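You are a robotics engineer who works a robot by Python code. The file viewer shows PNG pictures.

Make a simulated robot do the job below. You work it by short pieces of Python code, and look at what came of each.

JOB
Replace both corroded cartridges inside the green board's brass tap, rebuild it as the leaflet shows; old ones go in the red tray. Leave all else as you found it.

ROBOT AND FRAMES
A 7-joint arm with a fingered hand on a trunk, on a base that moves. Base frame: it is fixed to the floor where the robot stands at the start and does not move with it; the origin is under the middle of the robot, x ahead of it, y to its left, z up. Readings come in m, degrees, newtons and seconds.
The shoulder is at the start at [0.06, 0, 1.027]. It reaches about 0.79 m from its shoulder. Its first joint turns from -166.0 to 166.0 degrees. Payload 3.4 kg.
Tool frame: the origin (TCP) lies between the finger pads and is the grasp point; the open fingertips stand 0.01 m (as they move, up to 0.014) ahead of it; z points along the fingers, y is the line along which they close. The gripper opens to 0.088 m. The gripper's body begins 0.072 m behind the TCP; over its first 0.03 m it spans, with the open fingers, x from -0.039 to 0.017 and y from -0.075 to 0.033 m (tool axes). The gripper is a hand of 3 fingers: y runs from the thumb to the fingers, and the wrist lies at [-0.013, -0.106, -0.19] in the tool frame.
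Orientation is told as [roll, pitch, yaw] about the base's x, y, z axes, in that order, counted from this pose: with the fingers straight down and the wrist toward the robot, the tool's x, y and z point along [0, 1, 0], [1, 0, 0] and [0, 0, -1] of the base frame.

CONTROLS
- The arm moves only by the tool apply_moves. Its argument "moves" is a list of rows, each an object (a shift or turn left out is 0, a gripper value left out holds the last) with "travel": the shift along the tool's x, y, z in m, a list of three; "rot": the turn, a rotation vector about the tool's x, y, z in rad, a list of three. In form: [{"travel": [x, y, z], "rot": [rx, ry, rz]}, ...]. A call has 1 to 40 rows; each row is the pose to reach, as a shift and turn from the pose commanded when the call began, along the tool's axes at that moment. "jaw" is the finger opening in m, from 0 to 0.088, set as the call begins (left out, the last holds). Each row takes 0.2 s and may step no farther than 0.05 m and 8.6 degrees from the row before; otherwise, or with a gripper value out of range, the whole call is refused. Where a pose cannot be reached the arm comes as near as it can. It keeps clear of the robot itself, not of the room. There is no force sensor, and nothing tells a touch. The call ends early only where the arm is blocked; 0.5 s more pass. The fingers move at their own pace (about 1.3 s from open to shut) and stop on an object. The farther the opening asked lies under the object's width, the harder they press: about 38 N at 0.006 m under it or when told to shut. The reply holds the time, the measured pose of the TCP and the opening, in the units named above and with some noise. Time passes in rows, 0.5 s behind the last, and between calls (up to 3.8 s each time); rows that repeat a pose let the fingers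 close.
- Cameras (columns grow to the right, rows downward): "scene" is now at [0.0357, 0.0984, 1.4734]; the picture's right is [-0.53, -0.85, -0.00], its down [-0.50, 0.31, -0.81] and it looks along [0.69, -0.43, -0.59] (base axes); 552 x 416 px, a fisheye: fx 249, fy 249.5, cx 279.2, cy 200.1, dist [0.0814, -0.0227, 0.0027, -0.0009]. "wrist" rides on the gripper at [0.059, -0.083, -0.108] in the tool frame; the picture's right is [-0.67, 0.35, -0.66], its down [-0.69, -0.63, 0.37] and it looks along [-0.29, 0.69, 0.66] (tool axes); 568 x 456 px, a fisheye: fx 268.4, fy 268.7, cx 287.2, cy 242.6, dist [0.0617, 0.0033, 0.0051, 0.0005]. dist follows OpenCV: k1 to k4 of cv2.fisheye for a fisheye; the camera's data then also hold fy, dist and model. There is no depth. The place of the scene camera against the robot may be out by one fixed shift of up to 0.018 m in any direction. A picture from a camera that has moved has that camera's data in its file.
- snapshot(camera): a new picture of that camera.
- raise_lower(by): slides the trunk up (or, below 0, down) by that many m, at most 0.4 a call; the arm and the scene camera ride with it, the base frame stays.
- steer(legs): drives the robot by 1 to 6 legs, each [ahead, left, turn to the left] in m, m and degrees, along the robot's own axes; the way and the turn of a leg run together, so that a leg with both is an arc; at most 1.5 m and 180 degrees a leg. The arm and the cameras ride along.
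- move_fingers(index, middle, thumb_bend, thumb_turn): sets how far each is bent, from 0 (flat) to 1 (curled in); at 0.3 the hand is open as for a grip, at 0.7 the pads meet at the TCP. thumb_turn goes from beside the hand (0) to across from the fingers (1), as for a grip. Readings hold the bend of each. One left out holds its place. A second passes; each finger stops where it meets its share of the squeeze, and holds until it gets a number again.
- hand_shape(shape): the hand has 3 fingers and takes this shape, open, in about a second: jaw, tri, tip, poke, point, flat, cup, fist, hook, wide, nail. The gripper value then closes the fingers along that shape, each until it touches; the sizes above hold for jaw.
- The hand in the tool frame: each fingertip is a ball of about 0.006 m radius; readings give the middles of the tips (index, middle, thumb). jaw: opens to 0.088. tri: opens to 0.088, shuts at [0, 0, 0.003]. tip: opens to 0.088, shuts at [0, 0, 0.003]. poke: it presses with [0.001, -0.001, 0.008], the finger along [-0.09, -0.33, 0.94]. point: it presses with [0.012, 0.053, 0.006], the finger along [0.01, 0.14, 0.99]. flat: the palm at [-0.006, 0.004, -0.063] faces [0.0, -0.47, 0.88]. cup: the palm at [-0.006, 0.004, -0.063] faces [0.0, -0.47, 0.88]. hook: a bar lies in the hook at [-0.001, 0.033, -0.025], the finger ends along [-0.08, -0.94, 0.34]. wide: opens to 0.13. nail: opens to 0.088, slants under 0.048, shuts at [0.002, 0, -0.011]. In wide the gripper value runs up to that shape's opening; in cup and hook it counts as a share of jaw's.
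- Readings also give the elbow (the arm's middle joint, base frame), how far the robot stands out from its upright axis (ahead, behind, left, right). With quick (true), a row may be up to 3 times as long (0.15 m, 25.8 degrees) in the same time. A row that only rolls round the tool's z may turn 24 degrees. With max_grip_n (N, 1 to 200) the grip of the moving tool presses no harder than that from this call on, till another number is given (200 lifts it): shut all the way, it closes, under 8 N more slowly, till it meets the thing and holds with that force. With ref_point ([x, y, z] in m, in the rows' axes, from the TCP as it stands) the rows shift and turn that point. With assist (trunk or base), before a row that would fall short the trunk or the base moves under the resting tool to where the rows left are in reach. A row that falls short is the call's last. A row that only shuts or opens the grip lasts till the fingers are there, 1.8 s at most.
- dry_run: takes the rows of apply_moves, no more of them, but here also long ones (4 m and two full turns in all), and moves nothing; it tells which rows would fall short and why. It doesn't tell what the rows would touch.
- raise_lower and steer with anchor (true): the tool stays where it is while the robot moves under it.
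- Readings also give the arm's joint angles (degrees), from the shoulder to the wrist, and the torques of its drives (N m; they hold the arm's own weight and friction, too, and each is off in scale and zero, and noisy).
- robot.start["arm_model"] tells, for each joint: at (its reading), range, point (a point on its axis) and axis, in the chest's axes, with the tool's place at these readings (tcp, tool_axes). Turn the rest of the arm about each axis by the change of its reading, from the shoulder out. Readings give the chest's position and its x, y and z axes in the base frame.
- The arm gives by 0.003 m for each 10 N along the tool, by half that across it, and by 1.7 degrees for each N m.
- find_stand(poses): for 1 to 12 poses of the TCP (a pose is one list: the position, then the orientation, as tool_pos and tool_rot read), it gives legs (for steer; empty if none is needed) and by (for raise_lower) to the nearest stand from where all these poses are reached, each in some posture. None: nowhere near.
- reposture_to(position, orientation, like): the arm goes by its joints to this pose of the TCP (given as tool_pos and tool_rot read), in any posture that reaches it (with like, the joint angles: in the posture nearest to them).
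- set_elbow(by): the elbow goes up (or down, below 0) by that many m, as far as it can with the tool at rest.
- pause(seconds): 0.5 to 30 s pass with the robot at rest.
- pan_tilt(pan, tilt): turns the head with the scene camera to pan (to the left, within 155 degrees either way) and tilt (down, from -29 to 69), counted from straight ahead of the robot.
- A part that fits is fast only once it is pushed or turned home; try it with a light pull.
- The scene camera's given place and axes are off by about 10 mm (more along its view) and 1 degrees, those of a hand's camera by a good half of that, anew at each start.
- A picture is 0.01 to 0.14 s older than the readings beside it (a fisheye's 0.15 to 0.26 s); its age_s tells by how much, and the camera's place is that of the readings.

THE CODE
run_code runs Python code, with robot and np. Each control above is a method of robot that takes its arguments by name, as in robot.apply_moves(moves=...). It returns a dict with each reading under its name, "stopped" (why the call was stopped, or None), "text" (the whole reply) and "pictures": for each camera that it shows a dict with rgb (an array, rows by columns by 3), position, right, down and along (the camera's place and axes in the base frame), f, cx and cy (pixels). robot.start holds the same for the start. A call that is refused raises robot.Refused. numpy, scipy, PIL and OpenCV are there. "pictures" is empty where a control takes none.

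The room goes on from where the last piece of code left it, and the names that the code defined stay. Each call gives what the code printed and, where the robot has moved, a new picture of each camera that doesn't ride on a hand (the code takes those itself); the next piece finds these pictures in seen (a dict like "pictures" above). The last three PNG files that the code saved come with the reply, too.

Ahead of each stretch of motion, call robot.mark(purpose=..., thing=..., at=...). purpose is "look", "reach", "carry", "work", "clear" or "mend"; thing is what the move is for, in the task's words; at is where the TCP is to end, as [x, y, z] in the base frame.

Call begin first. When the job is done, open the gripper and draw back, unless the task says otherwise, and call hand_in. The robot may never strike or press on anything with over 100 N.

Request:
begin()

```text
The code runs in /workdir/runs/start0.
time_s: 0.0
tool_pos: [0.2508, -0.2042, 1.1498]
tool_rot: [0.0, -0.1, 0.0]
grip_width: 0.0872
shape: jaw
bend: [0.3, 0.3, 0.3, 0.97]
fingertips: [[0.0048, 0.0484, 0.0023], [-0.009, 0.0502, 0.003], [0.0001, -0.0497, 0.0015]]
joint angles: [45.0, -25.1, -16.0, 108.9, 25.7, 77.0, -62.3]
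joint torques: [0.04, -1.54, 0.68, -5.17, 0.42, -0.17, 0.01]
elbow: [-0.005, 0.0464, 1.273]
trunk travel left (down, up): [-0.5, 0.09]
robot x, y, heading: [-0.0002, -0.001, 0.2]
stands out: [0.314, 0.245, 0.24, 0.264]
chest position: [-0.0004, 0.0003, 1.0272]
chest axes: [[1.0, 0.0, 0.0009], [0.0, 1.0, -0.0004], [-0.0009, 0.0004, 1.0]]
head pan, tilt: [-31.8, 36.2]
at 0 s; pictures: scene
```

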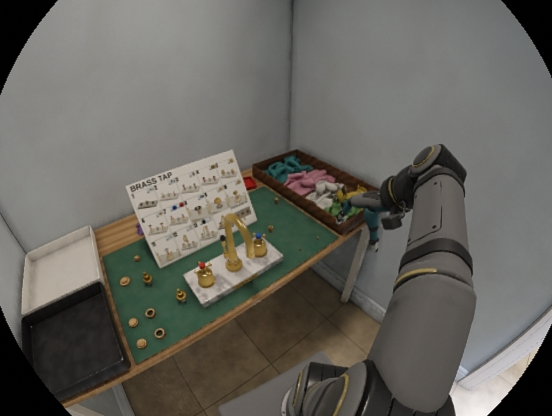

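```python
import json, cv2
from PIL import Image
print(robot.start.keys())
print({k:v for k,v in robot.start.items() if k not in ('pictures',)})
p=robot.start['pictures']['scene']
print({k:v for k,v in p.items() if k!='rgb'})
r=robot.snapshot(camera='scene')
p=r['pictures']['scene']
im=Image.fromarray(p['rgb'])
im.crop((90,130,330,360)).resize((1440,1380),Image.LANCZOS).save('a.png')
r=robot.snapshot(camera='wrist')
Image.fromarray(r['pictures']['wrist']['rgb']).resize((1136,912),Image.LANCZOS).save('w.png')
print({k:v for k,v in r['pictures']['wrist'].items() if k!='rgb'})
print([m for m in dir(robot) if not m.startswith('_')])
```

```text
dict_keys(['stopped', 'text', 'time_s', 'tool_pos', 'tool_rot', 'grip_width', 'shape', 'bend', 'fingertips', 'joint angles', 'joint torques', 'elbow', 'trunk travel left (down, up)', 'robot x, y, heading', 'stands out', 'chest position', 'chest axes', 'head pan, tilt', 'pictures', 'arm_model'])
{'stopped': None, 'text': 'time_s: 0.0\ntool_pos: [0.2508, -0.2042, 1.1498]\ntool_rot: [0.0, -0.1, 0.0]\ngrip_width: 0.0872\nshape: jaw\nbend: [0.3, 0.3, 0.3, 0.97]\nfingertips: [[0.0048, 0.0484, 0.0023], [-0.009, 0.0502, 0.003], [0.0001, -0.0497, 0.0015]]\njoint angles: [45.0, -25.1, -16.0, 108.9, 25.7, 77.0, -62.3]\njoint torques: [0.04, -1.54, 0.68, -5.17, 0.42, -0.17, 0.01]\nelbow: [-0.005, 0.0464, 1.273]\ntrunk travel left (down, up): [-0.5, 0.09]\nrobot x, y, heading: [-0.0002, -0.001, 0.2]\nstands out: [0.314, 0.245, 0.24, 0.264]\nchest position: [-0.0004, 0.0003, 1.0272]\nchest axes: [[1.0, 0.0, 0.0009], [0.0, 1.0, -0.0004], [-0.0009, 0.0004, 1.0]]\nhead pan, tilt: [-31.8, 36.2]', 'time_s': 0.0, 'tool_pos': [0.2508, -0.2042, 1.1498], 'tool_rot': [0.0, -0.1, 0.0], 'grip_width': 0.0872, 'shape': 'jaw', 'bend': [0.3, 0.3, 0.3, 0.97], 'fingertips':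 [[0.0048, 0.0484, 0.0023], [-0.009, 0.0502, 0.003], [0.0001, -0.0497, 0.0015]], 'joint angles': [45.0, -25.1, -16.0, 108.9, 25.7, 77.0, -62.3], 'joint torques': [0.04, -1.54, 0.68, -5.17, 0.42, -0.17, 0.01], 'elbow': [-0.005, 0.0464, 1.273], 'trunk travel left (down, up)': [-0.5, 0.09], 'robot x, y, heading': [-0.0002, -0.001, 0.2], 'stands out': [0.314, 0.245, 0.24, 0.264], 'chest position': [-0.0004, 0.0003, 1.0272], 'chest axes': [[1.0, 0.0, 0.0009], [0.0, 1.0, -0.0004], [-0.0009, 0.0004, 1.0]], 'head pan, tilt': [-31.8, 36.2], 'arm_model': {'at': [44.97, -25.14, -15.95, 108.88, 25.65, 77.02, -62.3], 'range': [[-164.0, 164.0], [-84.0, 118.0], [-147.0, 147.0], [2.0, 147.0], [-164.0, 164.0], [-115.0, 115.0], [-172.0, 172.0]], 'point': [[0.0608, -0.0003, -0.1532], [0.0609, -0.0004, 0.0003], [0.0375, 0.0231, 0.071], [-0.0027, 0.05, 0.2501], [0.0416, -0.0351, 0.2932], [0.1464, -0.2174, 0.3128], [0.1885, -0.2174, 0.2569]], 'axis': [[-0.0009, 0.0004, -1.0], [0.7067, 0.7075, -0.0004], [-0.2998, 0.2999, 0.9056], [0.8556, 0.5044, 0.1162], [0.4962, -0.8632, 0.0929], [0.7076, 0.4641, 0.5328], [0.6017, -0.0004, -0.7987]], 'slides': [False, False, False, False, False, False, False], 'tcp': [0.2523, -0.2048, 0.123], 'tool_axes': [[0.0008, 1.0, 0.0001], [1.0, -0.0008, -0.0001], [-0.0001, 0.0001, -1.0]]}}
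{'position': array([0.0357, 0.0984, 1.4734]), 'right': array([-5.272e-01, -8.497e-01, -2.000e-04]), 'down': array([-0.5007,  0.3108, -0.8079]), 'along': array([ 0.6865, -0.4258, -0.5894]), 'f': 249.0, 'cx': 279.2, 'cy': 200.1, 'fy': 249.5, 'dist': array([ 0.0814, -0.0227,  0.0027, -0.0009]), 'model': 'fisheye', 'age_s': 0.19}
{'position': array([ 0.1676, -0.1449,  1.2562]), 'right': array([ 0.3463, -0.6688,  0.6579]), 'down': array([-0.6288, -0.6858, -0.3662]), 'along': array([ 0.6962, -0.2869, -0.658 ]), 'f': 268.4, 'cx': 287.2, 'cy': 242.6, 'fy': 268.7, 'dist': array([0.0617, 0.0033, 0.0051, 0.0005]), 'model': 'fisheye', 'age_s': 0.232}
['Refused', 'start']
at 0 s; pictures: a.png, w.png
```

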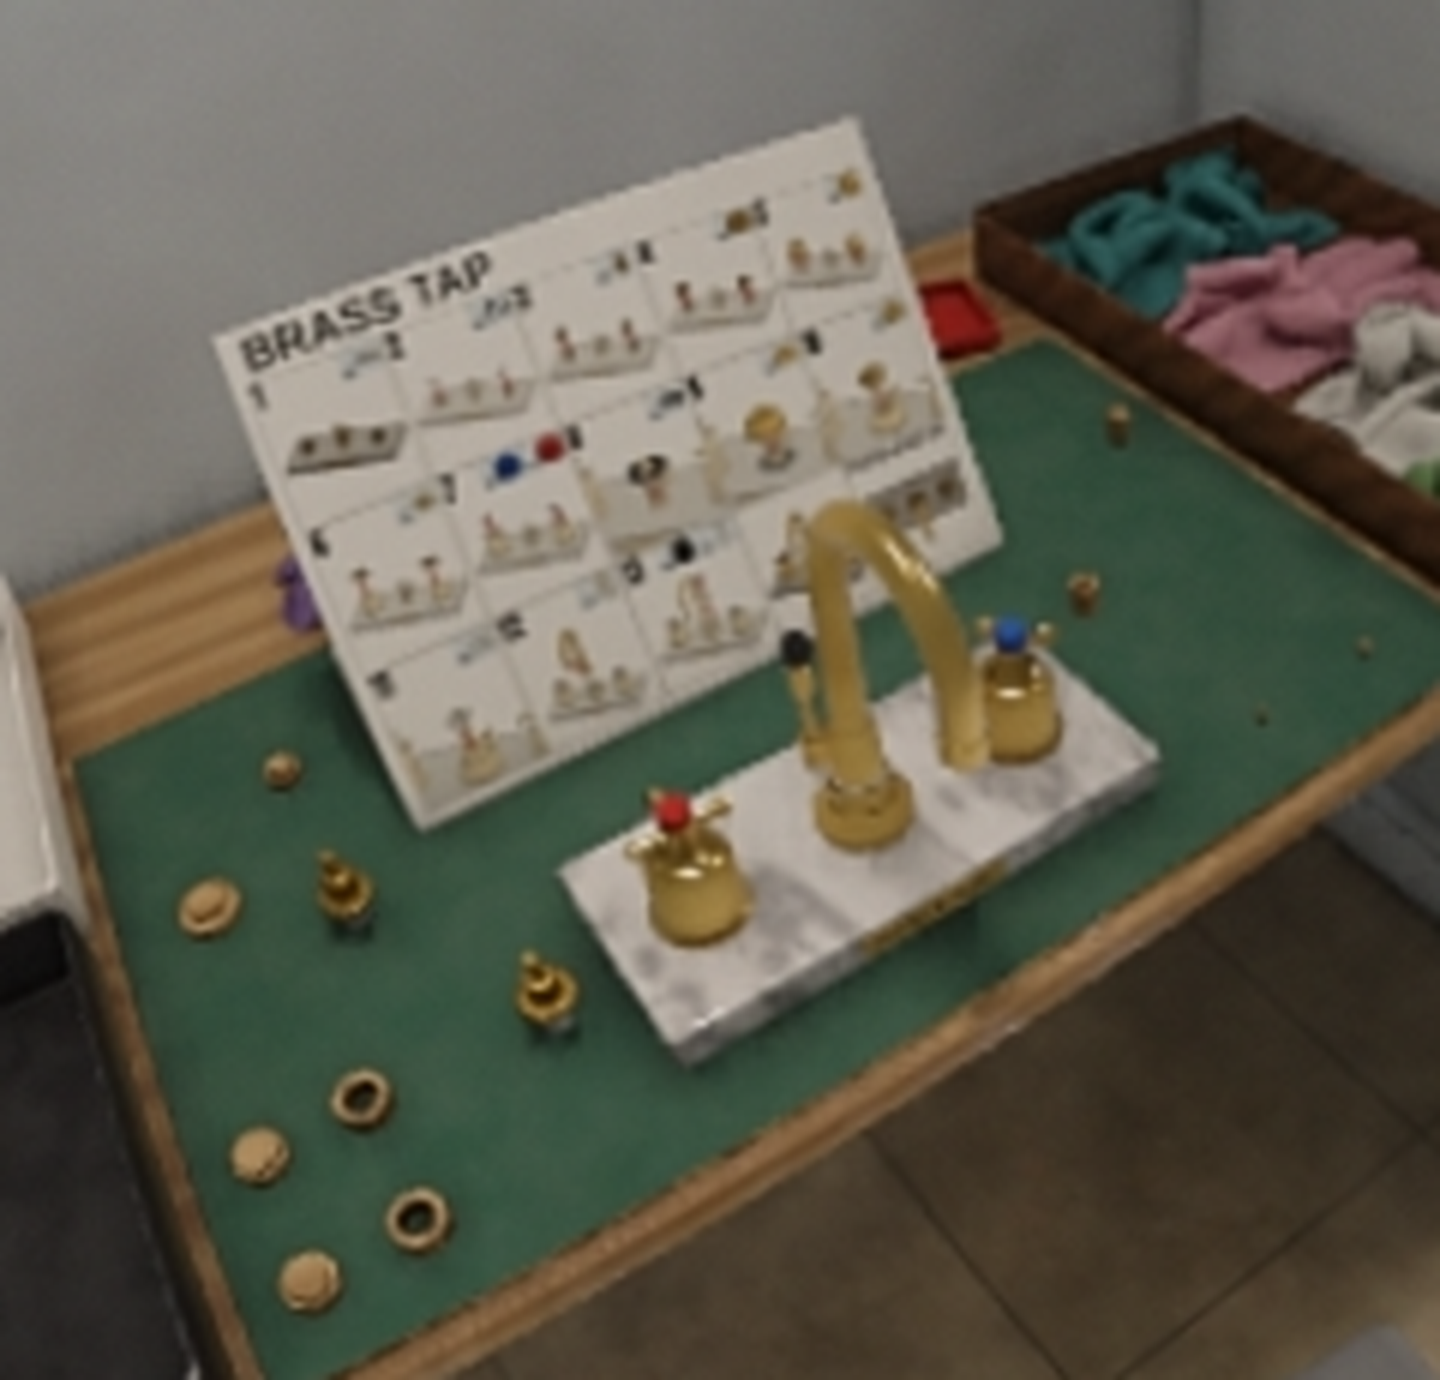

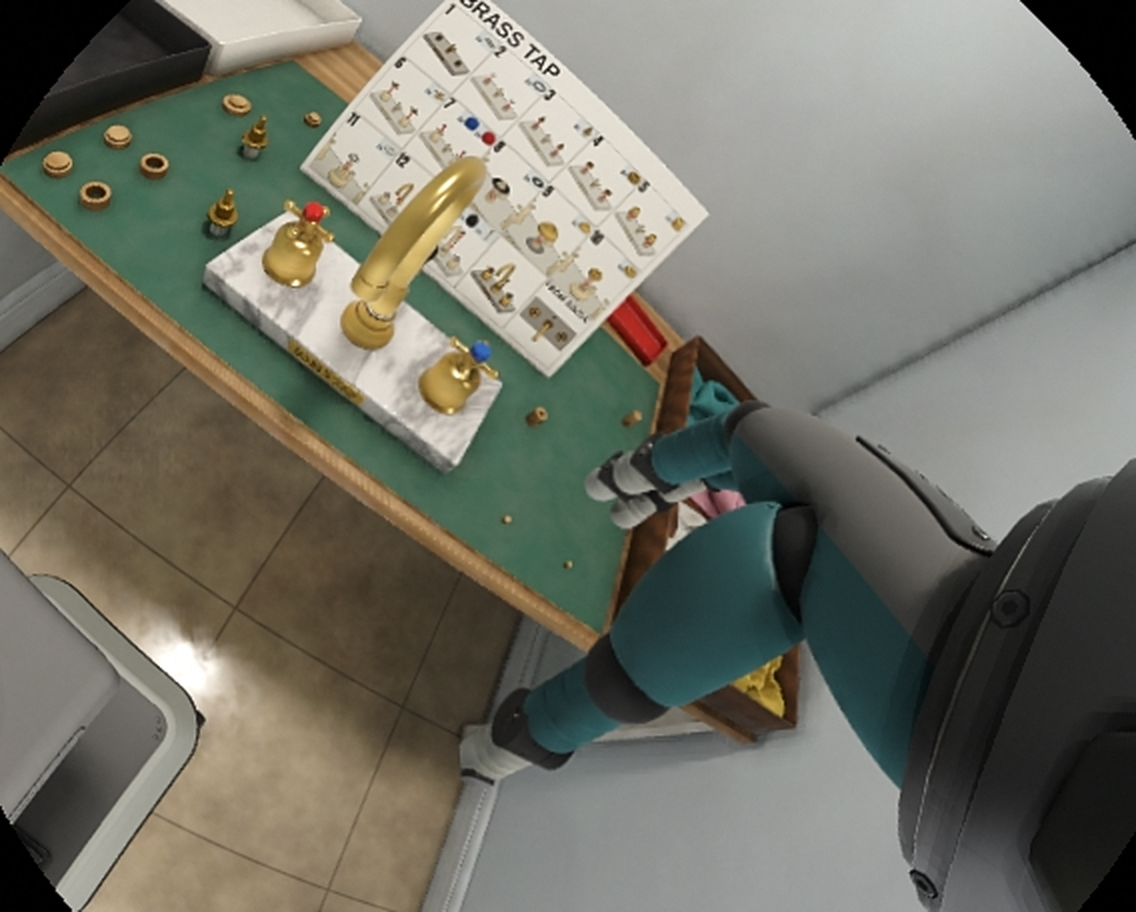

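```python
lib = r'''
import numpy as np, cv2, pickle
from PIL import Image, ImageDraw
from scipy.spatial.transform import Rotation as Rot
R0=np.array([[0,1,0],[1,0,0],[0,0,-1.]]).T
def rpy2R(rpy): return Rot.from_euler('xyz',rpy,degrees=True).as_matrix()@R0
def R2rpy(R): return Rot.from_matrix(R@R0.T).as_euler('xyz',degrees=True)
def camR(p):
    M=np.stack([p['right'],p['down'],p['along']],1).astype(float)
    u,s,vt=np.linalg.svd(M); return u@vt
def KD(p): return np.array([[p['f'],0,p['cx']],[0,p['fy'],p['cy']],[0,0,1.]]),np.array(p['dist'],float)
def ray_c(p,uv):
    K,D=KD(p); x=(uv[0]-K[0,2])/K[0,0]; y=(uv[1]-K[1,2])/K[1,1]
    rd=np.hypot(x,y); t=rd
    for _ in range(20):
        f=t*(1+D[0]*t**2+D[1]*t**4+D[2]*t**6+D[3]*t**8)-rd
        df=1+3*D[0]*t**2+5*D[1]*t**4+7*D[2]*t**6+9*D[3]*t**8
        t-=f/df
    s=np.sin(t)/max(rd,1e-12)
    return np.array([x*s,y*s,np.cos(t)])
def ray(p,uv): return camR(p)@ray_c(p,uv)
def proj_c(p,c):
    K,D=KD(p); c=np.asarray(c,float)
    r=np.hypot(c[...,0],c[...,1]); t=np.arctan2(r,c[...,2])
    td=t*(1+D[0]*t**2+D[1]*t**4+D[2]*t**6+D[3]*t**8)
    s=td/np.maximum(r,1e-12)
    return np.stack([K[0,0]*c[...,0]*s+K[0,2],K[1,1]*c[...,1]*s+K[1,2]],-1)
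def proj(p,X): return proj_c(p,(np.asarray(X,float)-np.array(p['position']))@camR(p))
def onz(p,uv,z):
    d=ray(p,uv); o=np.array(p['position']); return o+d*(z-o[2])/d[2]
def tri(obs):
    A=np.zeros((3,3)); b=np.zeros(3)
    for p,uv in obs:
        d=ray(p,uv); M=np.eye(3)-np.outer(d,d); A+=M; b+=M@np.array(p['position'])
    X=np.linalg.solve(A,b)
    return X,[np.round(proj(p,X)-np.array(uv),1) for p,uv in obs]
def view(p,X,span,n=900,up=(0,0,1)):
    # virtual pinhole looking at X; span = full width in m at X
    o=np.array(p['position']); a=np.array(X,float)-o; dist=np.linalg.norm(a); a/=dist
    r=np.cross(a,up); r/=np.linalg.norm(r); d=np.cross(a,r)
    g=(np.arange(n)-(n-1)/2)/n*span/dist
    U,V=np.meshgrid(g,g)
    P=a+U[...,None]*r+V[...,None]*d
    uv=proj_c(p,P@camR(p)).astype(np.float32)
    im=cv2.remap(p['rgb'],uv[...,0],uv[...,1],cv2.INTER_CUBIC)
    return im,uv
def plane(p,O,ex,ey,w,h,ppm):
    xs=np.arange(int(w*ppm))/ppm; ys=np.arange(int(h*ppm))/ppm
    U,V=np.meshgrid(xs,ys)
    P=np.array(O)+U[...,None]*np.array(ex)+V[...,None]*np.array(ey)
    uv=proj(p,P).astype(np.float32)
    return cv2.remap(p['rgb'],uv[...,0],uv[...,1],cv2.INTER_CUBIC)
def crop(p,x0,y0,x1,y1,s,name=None,grid=10,pts=(),gain=1.0):
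    a=p['rgb']
    xs=(np.arange(int((x1-x0)*s))+.5)/s-.5+x0; ys=(np.arange(int((y1-y0)*s))+.5)/s-.5+y0
    U,V=np.meshgrid(xs.astype(np.float32),ys.astype(np.float32))
    a=cv2.remap(a,U,V,cv2.INTER_CUBIC)
    if gain!=1: a=(255*(a/255.)**(1/gain)).astype(np.uint8)
    im=Image.fromarray(a); d=ImageDraw.Draw(im)
    if grid:
        for x in range(int(np.ceil(x0/grid))*grid,int(x1),grid):
            X=(x-x0+.5)*s; d.line([X,0,X,7],fill=(255,255,0)); d.text((X+2,7),str(x),fill=(255,255,0))
        for y in range(int(np.ceil(y0/grid))*grid,int(y1),grid):
            Y=(y-y0+.5)*s; d.line([0,Y,7,Y],fill=(255,255,0)); d.text((8,Y-5),str(y),fill=(255,255,0))
    for q in pts:
        X=(q[0]-x0+.5)*s; Y=(q[1]-y0+.5)*s; c=q[2] if len(q)>2 else (255,0,255)
        d.ellipse([X-1.5,Y-1.5,X+1.5,Y+1.5],fill=c)
    if name: im.save(name)
    return im
'''
open('lib.py','w').write(lib); exec(lib)
PICS={}
def snap(cam='wrist',n=4,key=None):
    rs=[robot.snapshot(camera=cam) for _ in range(n)]
    p=dict(rs[-1]['pictures'][cam])
    p['rgb']=np.mean([r['pictures'][cam]['rgb'] for r in rs],0).round().astype(np.uint8)
    for k in ('position','right','down','along'): p[k]=np.mean([r['pictures'][cam][k] for r in rs],0)
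    p['r']={k:v for k,v in rs[-1].items() if k!='pictures'}
    if key: PICS[key]=p
    return p
s0=snap('scene',6,'s0'); w0=snap('wrist',6,'w0')
print(w0['r'])
S=lambda x,y:(90+(x+.5)/6-.5,130+(y+.5)/6-.5)
W=lambda x,y:((x+.5)/2-.5,(y+.5)/2-.5)
for n,a,b in [('red',S(673,812),W(313,211)),('blue',S(1010,635),W(480,351)),('leafTR',S(853,118),W(708,214)),('leafBR',S(1003,543),W(549,376)),('leafBL',S(424,830),W(302,168)),('ring1',S(362,1095),W(154,162)),('ring2',S(418,1215),W(95,192)),('cart1top',S(530,958),W(230,190)),('cart2top',S(326,857),W(264,118)),('slabFL',S(688,1045),W(205,270)),('slabFR',S(1160,748),W(453,463)),('peg',S(1083,585),W(540,412)),('tiny',S(1262,714),W(507,519)),('tiny2',S(1364,646),W(569,564))]:
    print(n,*[np.round(x,4) for x in tri([(s0,a),(w0,b)])])
```

```text
{'stopped': None, 'text': 'taken', 'taken': ''}
red [0.5192 0.0546 0.9302] [[ 0.1  0.4]
 [ 0.6 -0.4]]
blue [ 0.5453 -0.1395  0.9308] [[-0.  -0.2]
 [-0.3  0.2]]
leafTR [ 0.8483 -0.1978  1.0904] [[ 0.  -0.1]
 [-0.2  0. ]]
leafBR [ 0.7168 -0.2201  0.8354] [[ 0.1 -0.8]
 [-1.2  0.4]]
leafBL [0.6693 0.1818 0.8264] [[ 0.   0.3]
 [ 0.3 -0.2]]
ring1 [0.5044 0.2493 0.8359] [[ 0.3  0.8]
 [ 0.9 -0.7]]
ring2 [0.4289 0.2384 0.836 ] [[ 0.4  0.9]
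 [ 1.  -0.9]]
cart1top [0.5106 0.1436 0.8811] [[ 0.1  0.3]
 [ 0.4 -0.3]]
cart2top [0.6274 0.2302 0.8753] [[ 0.1  0.5]
 [ 0.6 -0.4]]
slabFL [0.446  0.0902 0.8564] [[ 0.2  0.4]
 [ 0.5 -0.4]]
slabFR [ 0.4878 -0.1964  0.8623] [[ 0.1  0.2]
 [ 0.3 -0.3]]
peg [ 0.64   -0.2365  0.8489] [[ 0.  -0.7]
 [-1.   0.4]]
tiny [ 0.5116 -0.2824  0.8231] [[-0.2 -0.7]
 [-1.   0.7]]
tiny2 [ 0.5291 -0.3742  0.8177] [[-0.1 -1. ]
 [-1.5  0.7]]
at 0 s; pictures: none, as the robot has not moved
```

```python
BL=np.array([0.6693,0.1818,0.8264]);BR=np.array([0.7168,-0.2201,0.8354]);TR=np.array([0.8483,-0.1978,1.0904])
ex=(BR-BL); w=np.linalg.norm(ex); ex/=w; ey=BR-TR; h=np.linalg.norm(ey); ey/=h
TL=BL-ey*h
print(w,h,ex,ey,TL)
Image.fromarray(plane(w0,TL-0.01*ex-0.01*ey,ex,ey,w+.02,h+.02,3200)).save('a.png')
Image.fromarray(plane(s0,[1.0,0.6,0.825],[0,-1,0],[-1,0,0],1.3,0.75,1100)).save('b.png')
```

```text
0.4047973073032971 0.28777515528620606 [ 0.11734268 -0.99284257  0.02223335] [-0.45695397 -0.07749105 -0.88610846] [0.8008 0.2041 1.0814]
at 0 s; pictures: a.png, b.png
```

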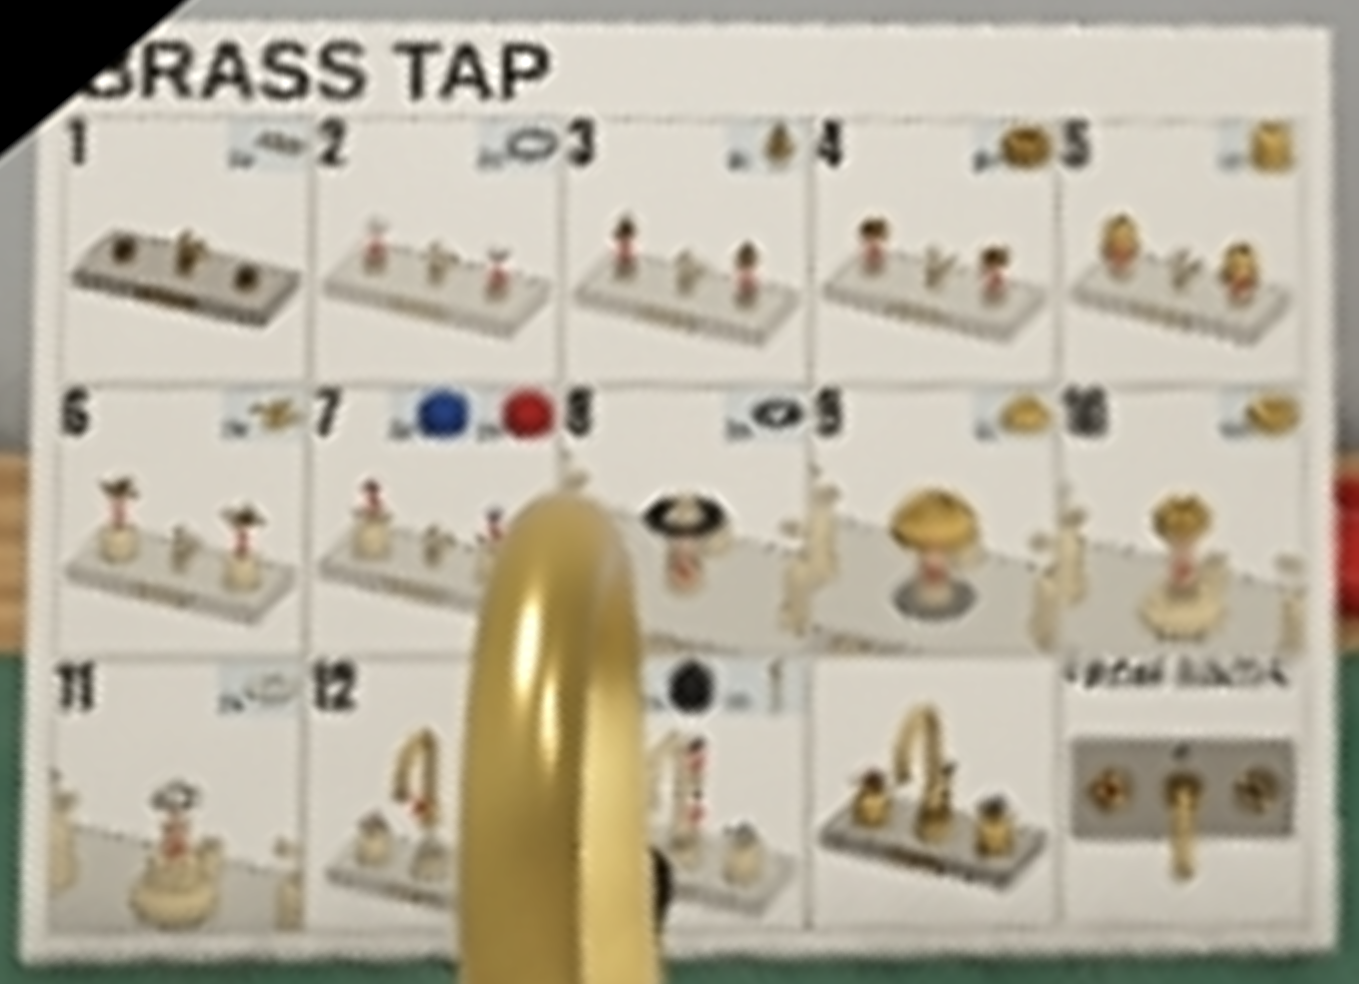

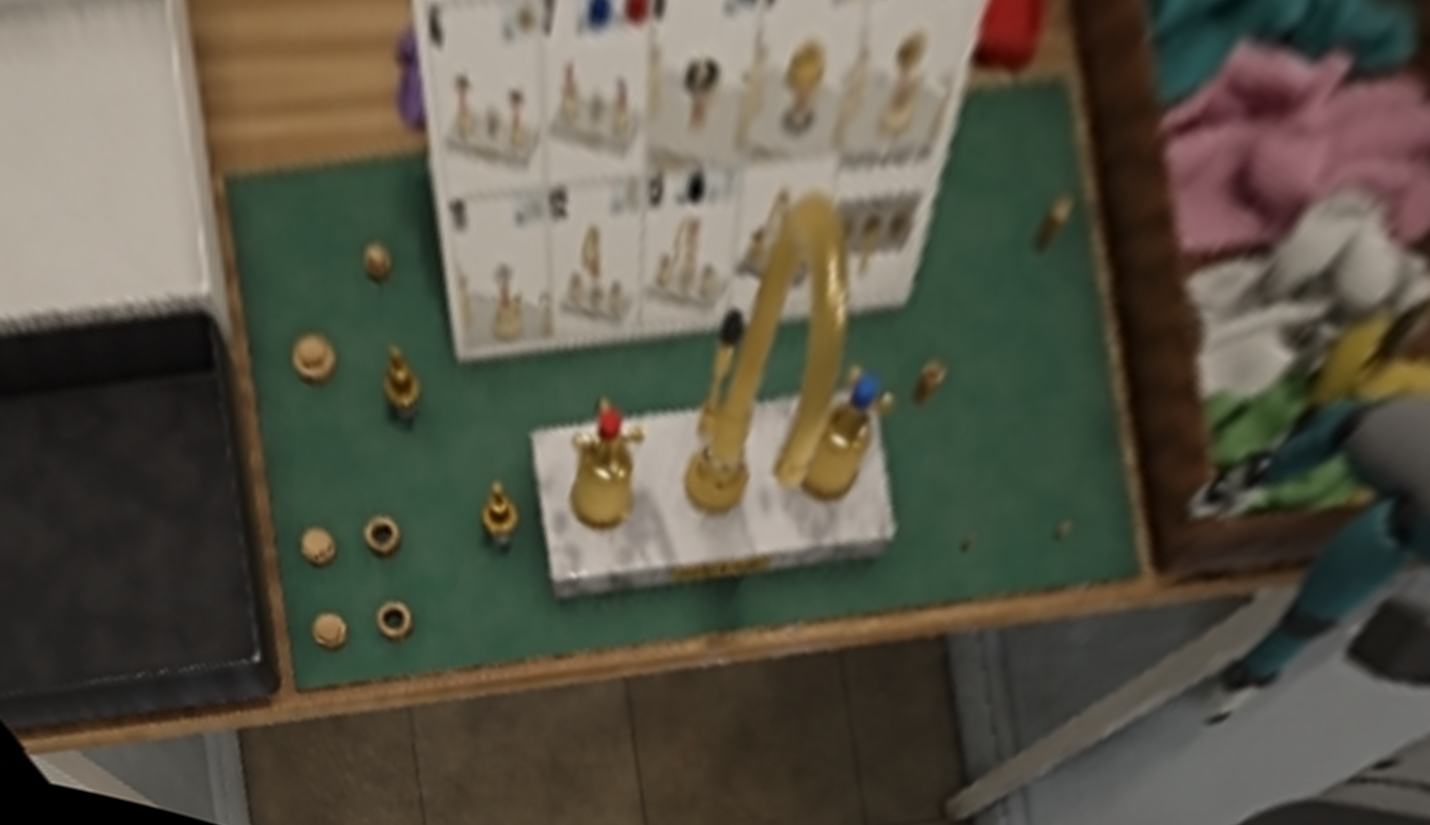

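```python
for n,a,b in [('spouttop',S(843,520),W(468,172)),('spoutend',S(965,758),W(370,292)),('knob',S(796,648),W(430,252)),('trayc',S(965,285),W(634,297))]:
    print(n,*[np.round(x,4) for x in tri([(s0,a),(w0,b)])])
print([np.round(onz(s0,S(*q),0.84),3) for q in [(965,283),(998,325),(940,345),(925,285)]])
print([np.round(onz(w0,W(*q),0.84),3) for q in [(632,296),(665,342),(650,364),(610,320)]])
lib2=r'''
AM=robot.start['arm_model']
def fk(q,full=False):
    R=np.eye(3); t=np.zeros(3); pts=[]
    for i in range(7):
        a=np.array(AM['axis'][i]); a=a/np.linalg.norm(a); p=np.array(AM['point'][i])
        pts.append(R@p+t)
        Ri=Rot.from_rotvec(a*np.radians(q[i]-AM['at'][i])).as_matrix()
        t=t+R@(p-Ri@p); R=R@Ri
    P=R@np.array(AM['tcp'])+t; Rt=R@np.array(AM['tool_axes']).T
    return (P,Rt,pts) if full else (P,Rt)
class ST: pass
def rows_for(wps,v=0.035,w=7.0,ease=True,blend=0.04,P0=None,Rs=None):
    """wps: list of (pos,R). smooth path through them, rows relative to commanded pose"""
    P0=ST.P if P0 is None else P0; Rs=ST.R if Rs is None else Rs
    Ps=[P0]+[np.array(p,float) for p,_ in wps]; RR=[Rs]
    for _,r in wps: RR.append(RR[-1] if r is None else r)
    L=[max(np.linalg.norm(Ps[i+1]-Ps[i])/v,np.degrees(Rot.from_matrix(RR[i].T@RR[i+1]).magnitude())/w,1e-6) for i in range(len(wps))]
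    cum=np.concatenate([[0],np.cumsum(L)]); T=cum[-1]
    def at(s):
        s=min(max(s,0),T); i=min(np.searchsorted(cum,s,side='right')-1,len(L)-1); f=(s-cum[i])/L[i]
        return Ps[i]+(Ps[i+1]-Ps[i])*f, RR[i]@Rot.from_rotvec(Rot.from_matrix(RR[i].T@RR[i+1]).as_rotvec()*f).as_matrix()
    if ease and T>1:
        n=int(np.ceil(T+1.5)); vel=np.minimum(1,np.minimum((np.arange(n)+1)/2.5,(n-np.arange(n))/2.5))
        ss=np.cumsum(vel)/vel.sum()*T
    else:
        n=max(1,int(np.ceil(T-1e-6))); ss=(np.arange(n)+1)/n*T
    out=[]
    for k,s in enumerate(ss):
        p,r=at(s)
        if blend and len(wps)>1 and k<len(ss)-1:
            h=min(blend/v*0.5,s,T-s); p=np.mean([at(s+d*h)[0] for d in (-1,-.5,0,.5,1)],0)
        out.append((p,r))
    return out
def rel(poses,P0=None,Rs=None):
    P0=ST.P if P0 is None else P0; Rs=ST.R if Rs is None else Rs
    return [{'travel':[float(x) for x in Rs.T@(p-P0)],'rot':[float(x) for x in Rot.from_matrix(Rs.T@r).as_rotvec()]} for p,r in poses]
def rep(r):
    ST.r=r; ST.M=np.array(r['tool_pos']); ST.MR=rpy2R(r['tool_rot'])
    e=np.degrees(Rot.from_matrix(ST.MR@ST.R.T).as_rotvec())
    print('t',r['time_s'],'stop',r['stopped'],'pos',r['tool_pos'],'rot',r['tool_rot'],'err mm',np.round((ST.M-ST.P)*1000,1),'deg',np.round(e,1),'grip',r['grip_width'])
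    print('   q',r['joint angles'],'tq',r['joint torques'],'trunk',r['chest position'][2])
    LOG.append((ST.P.copy(),ST.R.copy(),{k:v for k,v in r.items() if k!='pictures'}))
def run(poses,**kw):
    r=None
    for i in range(0,len(poses),40):
        ch=poses[i:i+40]
        r=robot.apply_moves(moves=rel(ch),**kw)
        ST.P,ST.R=ch[-1][0].copy(),ch[-1][1].copy()
        rep(r)
        if r['stopped']: print(r['text']); break
    return r
def go(wps,v=0.035,w=7.0,ease=True,blend=0.04,hold=0,**kw):
    ps=rows_for(wps,v,w,ease,blend); ps=ps+[ps[-1]]*hold
    return run(ps,**kw)
def dry(wps,**kw):
    ps=[]; R=ST.R
    for p,r in wps:
        R=R if r is None else r; ps.append((np.array(p,float),R))
    r=robot.dry_run(moves=rel(ps),**kw); print(r['text']); return r
def Y(yaw,pitch=0,roll=0): return rpy2R([roll,pitch,yaw])
'''
open('lib2.py','w').write(lib2); exec(lib2)
LOG=[]
ST.P=np.array(robot.start['tool_pos']); ST.R=rpy2R([0,0,0])
print(fk(AM['at'],True))
print(np.array([robot.snapshot(camera='wrist')['pictures']['wrist']['position'] for i in range(4)]))
dry([([0.55,-0.17,1.15],Y(0)),([0.68,-0.14,1.07],Y(0))])
```

```text
spouttop [ 0.5021 -0.0461  1.0753] [[-0.   1.1]
 [ 2.  -0.8]]
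spoutend [ 0.4298 -0.06    0.9957] [[-0.1 -0.6]
 [-1.   0.6]]
knob [ 0.5871 -0.0371  0.9368] [[ 0.  0.]
 [ 0. -0.]]
trayc [ 0.7521 -0.2187  0.9964] [[-0.7  3.4]
 [ 5.2 -1.2]]
[array([ 1.017, -0.341,  0.84 ]), array([ 0.944, -0.335,  0.84 ]), array([ 0.942, -0.283,  0.84 ]), array([ 1.032, -0.312,  0.84 ])]
[array([ 1.058, -0.246,  0.84 ]), array([ 1.038, -0.345,  0.84 ]), array([ 0.941, -0.339,  0.84 ]), array([ 0.936, -0.241,  0.84 ])]
(array([ 0.2523, -0.2048,  0.123 ]), array([[ 8.e-04,  1.e+00, -1.e-04],
       [ 1.e+00, -8.e-04,  1.e-04],
       [ 1.e-04, -1.e-04, -1.e+00]]), [array([ 0.0608, -0.0003, -0.1532]), array([ 0.0609, -0.0004,  0.0003]), array([0.0375, 0.0231, 0.071 ]), array([-0.0027,  0.05  ,  0.2501]), array([ 0.0416, -0.0351,  0.2932]), array([ 0.1464, -0.2174,  0.3128]), array([ 0.1885, -0.2174,  0.2569])])
[[ 0.1676 -0.1449  1.2562]
 [ 0.1676 -0.1449  1.2562]
 [ 0.1676 -0.1449  1.2562]
 [ 0.1676 -0.1449  1.2562]]
would fall short: row 2 (row 2: the arm is stretched; short by 0.02 m and 0.0 degrees; the last pose is in reach with the trunk moved by 0.05 m; with assist the robot looks for a place from which the rows are in reach)
fingertips at the last pose, as now bent (base frame): [[0.73, -0.136, 1.068], [0.731, -0.15, 1.067], [0.631, -0.14, 1.069]]
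at 0 s; pictures: scene
```

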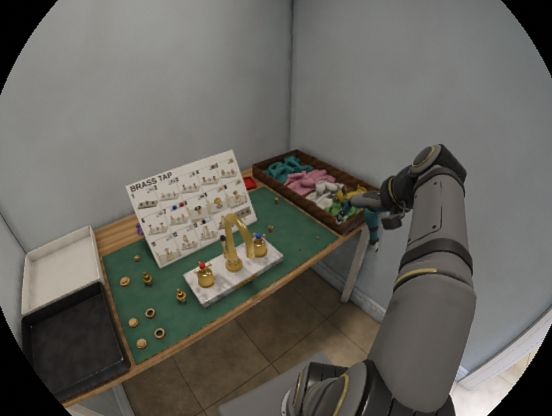

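```python
crop(s0,200,170,440,416,5,'a.png',grid=20,gain=1.4)
crop(w0,0,200,330,456,4,'b.png',grid=20,gain=1.3)
print('leg foot',onz(s0,(344,302),0),'wallfoot',onz(s0,(380,322),0),onz(s0,(325,275),0))
print('edge',[np.round(onz(s0,q,0.82),3) for q in [(140,367),(230,312),(340,240)]])
poses=[[0.52,0.055,0.93,0,0,8],[0.545,-0.14,0.93,0,0,8],[0.42,0.30,0.85,0,0,20],[0.74,0.26,0.85,0,0,20],[0.77,-0.35,0.86,0,0,-20],[0.53,-0.37,0.84,0,0,-20]]
print(robot.find_stand(poses=poses)['text'])
print(robot.find_stand(poses=poses+[[0.97,-0.30,0.87,0,-35,-15]])['text'])
print(robot.find_stand(poses=[[0.97,-0.30,0.87,0,-25,-5]])['text'])
```

```text
leg foot [ 0.54120088 -0.72561904  0.        ] wallfoot [ 0.28445649 -0.81728258  0.        ] [ 0.79208369 -0.76274767  0.        ]
edge [array([0.362, 0.323, 0.82 ]), array([0.409, 0.033, 0.82 ]), array([ 0.464, -0.433,  0.82 ])]
legs: [[0.225, 0.0, 0.0], [0.0, 0.0, -15.0]]
by: -0.1
legs: [[0.45, -0.075, 0.0], [0.0, 0.0, 15.0]]
by: -0.2
legs: [[0.3, -0.15, 0.0]]
by: -0.1
at 0 s; pictures: scene, a.png, b.png
```

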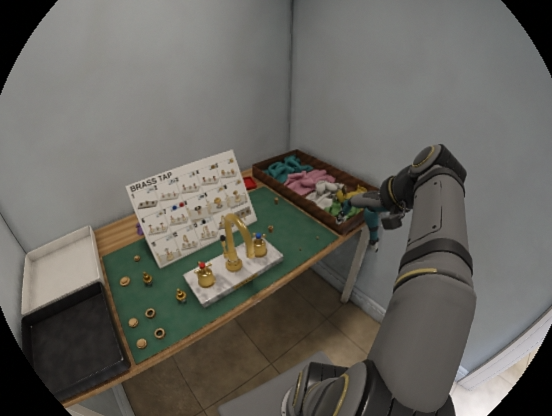

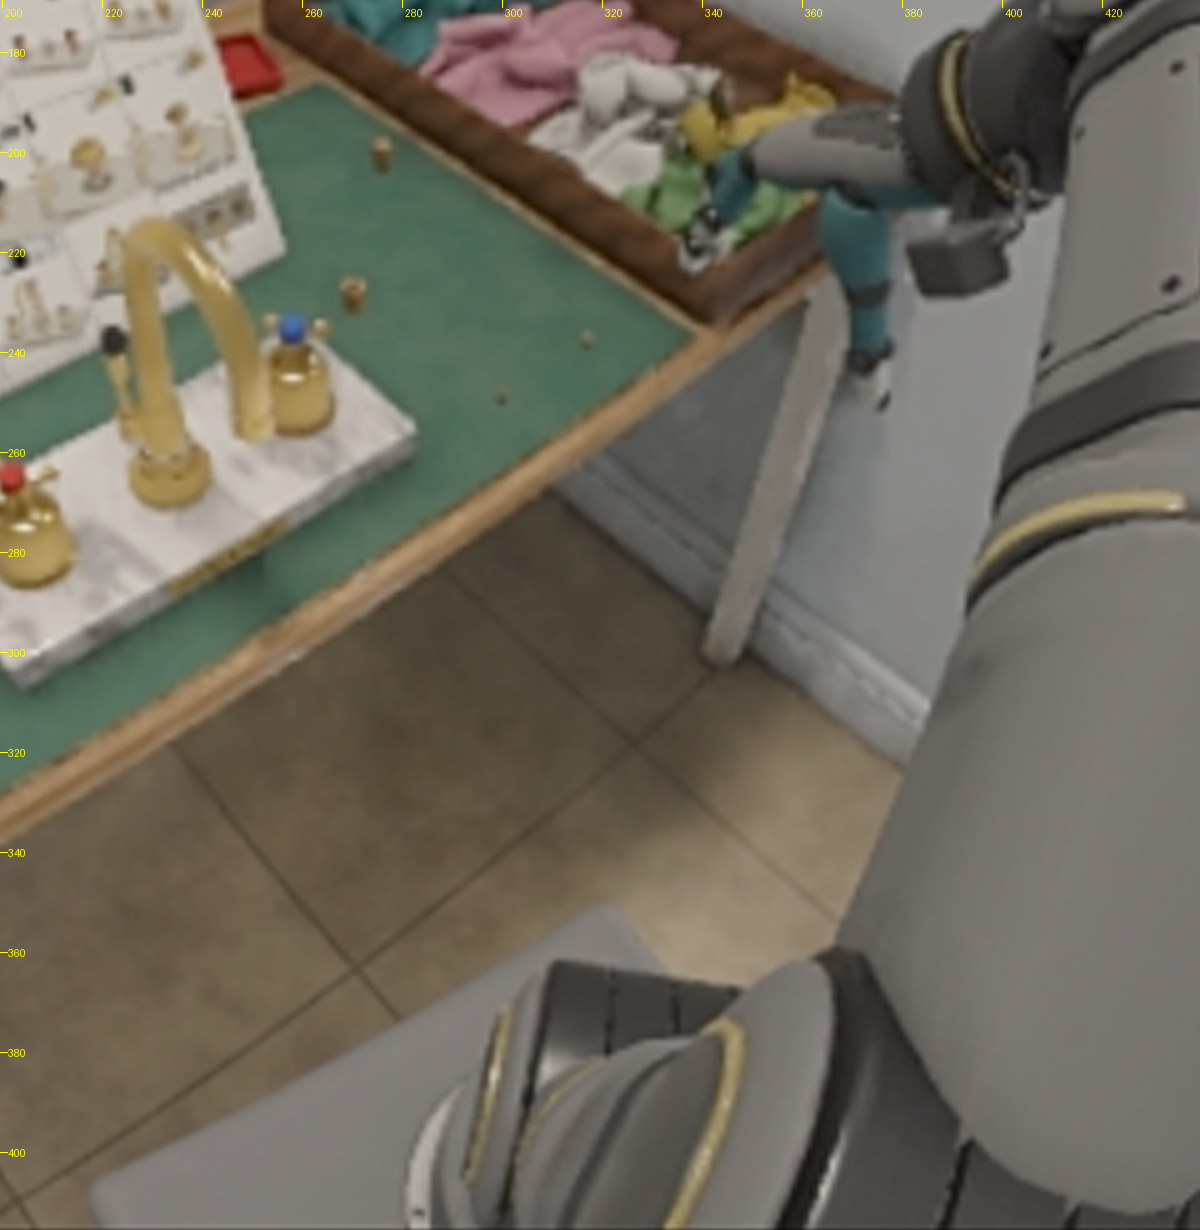

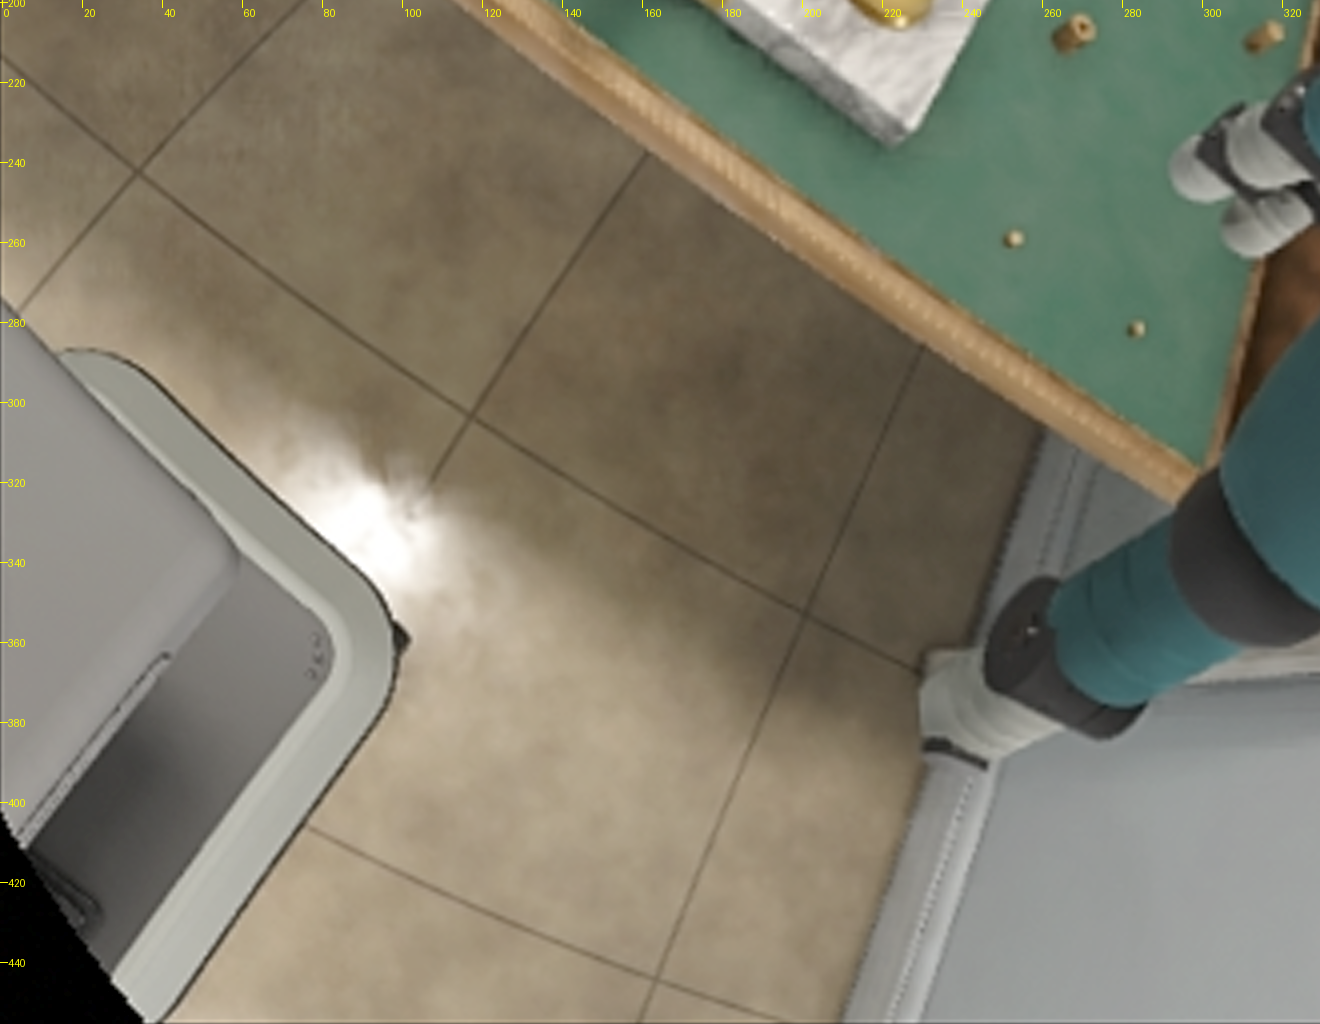

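```python
X,e=tri([(s0,(321,350)),(w0,(59,339))]); print(X,e)
print(onz(s0,(217,407),X[2]), onz(w0,(0,274),X[2]), onz(w0,(0,412),X[2]))
for z in (0.15,0.2,0.25,0.3): print(z,onz(w0,(97,360),z),onz(w0,(25,286),z),onz(w0,(40,455),z))
```

```text
[ 0.17359665 -0.10956872  0.85121987] [array([0.5, 0.3]), array([ 0.2, -1.1])]
[0.17904692 0.17025541 0.85121987] [0.17850793 0.00370548 0.85121987] [ 0.05646109 -0.10919379  0.85121987]
0.15 [ 0.2096308  -0.20047039  0.15      ] [0.23290894 0.16583483 0.15      ] [-0.17357395 -0.22929681  0.15      ]
0.2 [ 0.20773102 -0.19795862  0.2       ] [0.22995699 0.15178969 0.2       ] [-0.15815296 -0.22548209  0.2       ]
0.25 [ 0.20583124 -0.19544685  0.25      ] [0.22700504 0.13774454 0.25      ] [-0.14273197 -0.22166737  0.25      ]
0.3 [ 0.20393145 -0.19293508  0.3       ] [0.22405309 0.12369939 0.3       ] [-0.12731098 -0.21785266  0.3       ]
at 0 s; pictures: none, as the robot has not moved
```

```python
robot.mark(purpose='reach',thing='brass tap on the green board',at=[0.41,-0.27,1.15])
r=robot.steer(legs=[[0.12,-0.11,8.0]])
print(r['text'])
ST.P=np.array(r['tool_pos']); ST.R=rpy2R(r['tool_rot'])
w1=snap('wrist',6,'w1'); s1=snap('scene',6,'s1')
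crop(w1,0,0,568,456,2,'w.png',grid=50)
crop(s1,20,130,340,416,4,'a.png',grid=20)
```

```text
time_s: 1.5
tool_pos: [0.405, -0.267, 1.1506]
tool_rot: [-0.1, -0.3, 8.1]
grip_width: 0.0873
shape: jaw
bend: [0.3, 0.3, 0.3, 0.97]
fingertips: [[0.0048, 0.0484, 0.0023], [-0.009, 0.0502, 0.003], [0.0001, -0.0497, 0.0015]]
joint angles: [45.0, -25.2, -16.0, 108.9, 25.7, 77.0, -62.4]
joint torques: [0.15, -1.7, 0.76, -4.87, 0.45, -0.26, -0.01]
elbow: [0.1158, -0.0499, 1.2793]
trunk travel left (down, up): [-0.5, 0.09]
robot x, y, heading: [0.1298, -0.0995, 8.1]
stands out: [0.313, 0.262, 0.278, 0.274]
chest position: [0.1266, -0.1002, 1.026]
chest axes: [[0.9899, 0.1417, 0.0015], [-0.1417, 0.9899, -0.0009], [-0.0016, 0.0007, 1.0]]
head pan, tilt: [-31.8, 36.2]
at 2 s; pictures: scene, w.png, a.png
```

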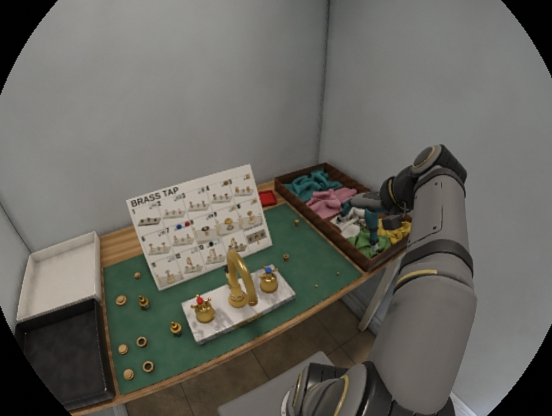

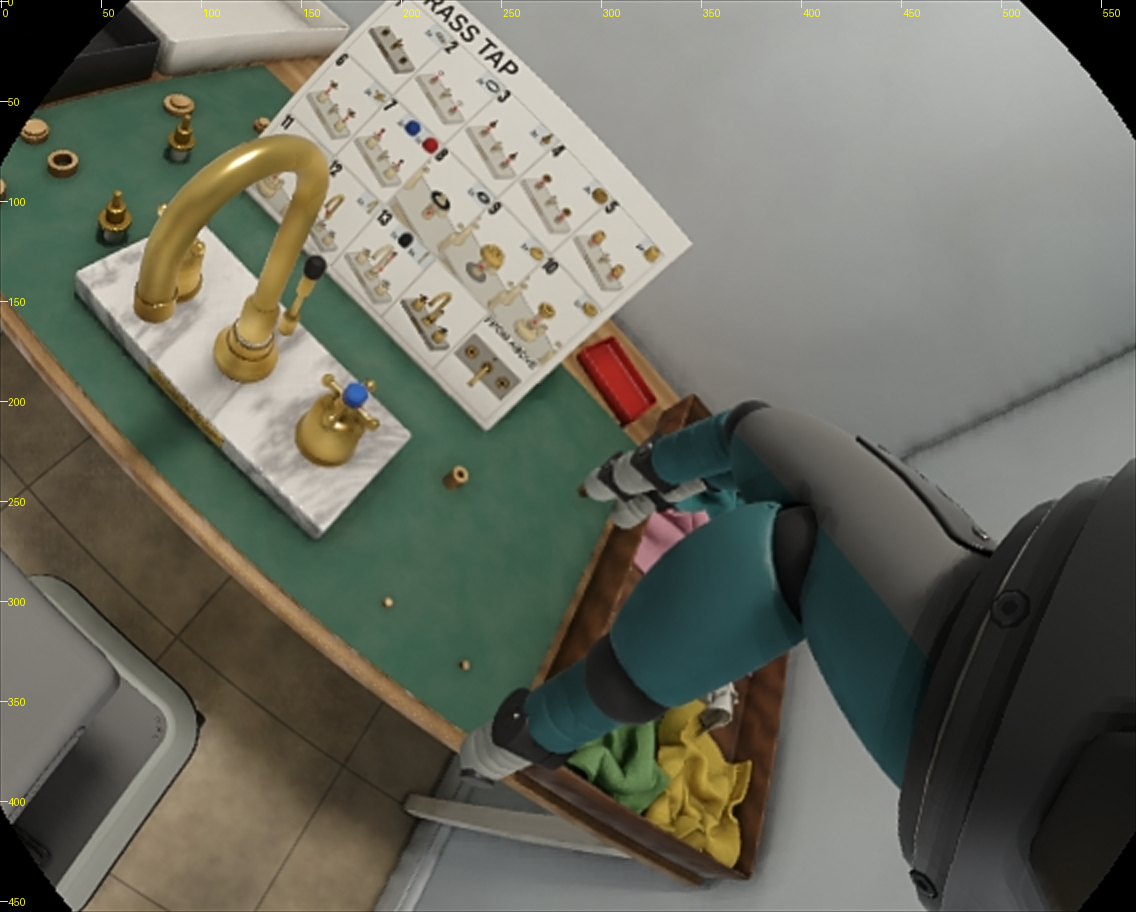

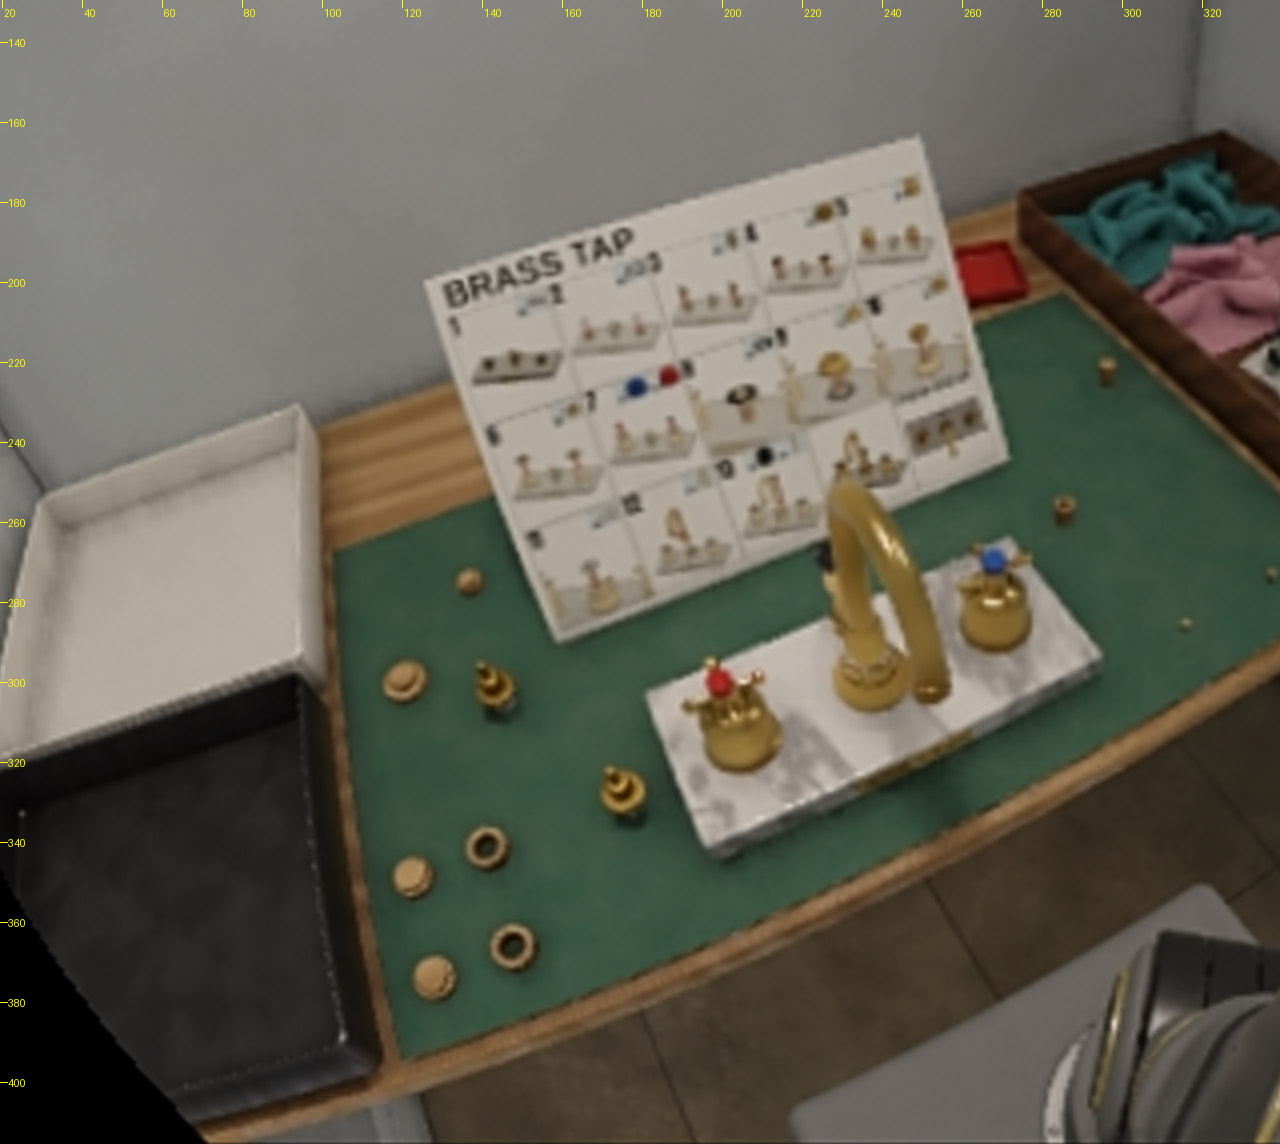

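```python
ST.R=Y(8.1)
tgt=[0.70,-0.15,1.06]
dry([([0.58,-0.21,1.13],Y(8)),(tgt,Y(8))])
robot.mark(purpose='look',thing='leaflet',at=tgt)
go([([0.58,-0.21,1.13],Y(8)),(tgt,Y(8))])
w2=snap('wrist',8,'w2')
crop(w2,0,0,568,456,2,'w.png',grid=50)
Image.fromarray(plane(w2,TL-0.01*ex-0.01*ey,ex,ey,w+.02,h+.02,3600)).save('a.png')
```

```text
every row is in reach
fingertips at the last pose, as now bent (base frame): [[0.749, -0.138, 1.058], [0.752, -0.152, 1.057], [0.651, -0.157, 1.059]]
t 4.4 stop None pos [0.6996, -0.151, 1.0598] rot [0.0, 0.0, 8.1] err mm [-0.4 -1.  -0.2] deg [0.  0.  0.1] grip 0.0873
   q [25.4, 16.5, 6.6, 83.1, 13.7, 46.1, -26.1] tq [-0.03, -8.46, 0.5, -5.27, 0.27, -0.43, -0.03] trunk 1.0265
at 4 s; pictures: scene, w.png, a.png
```

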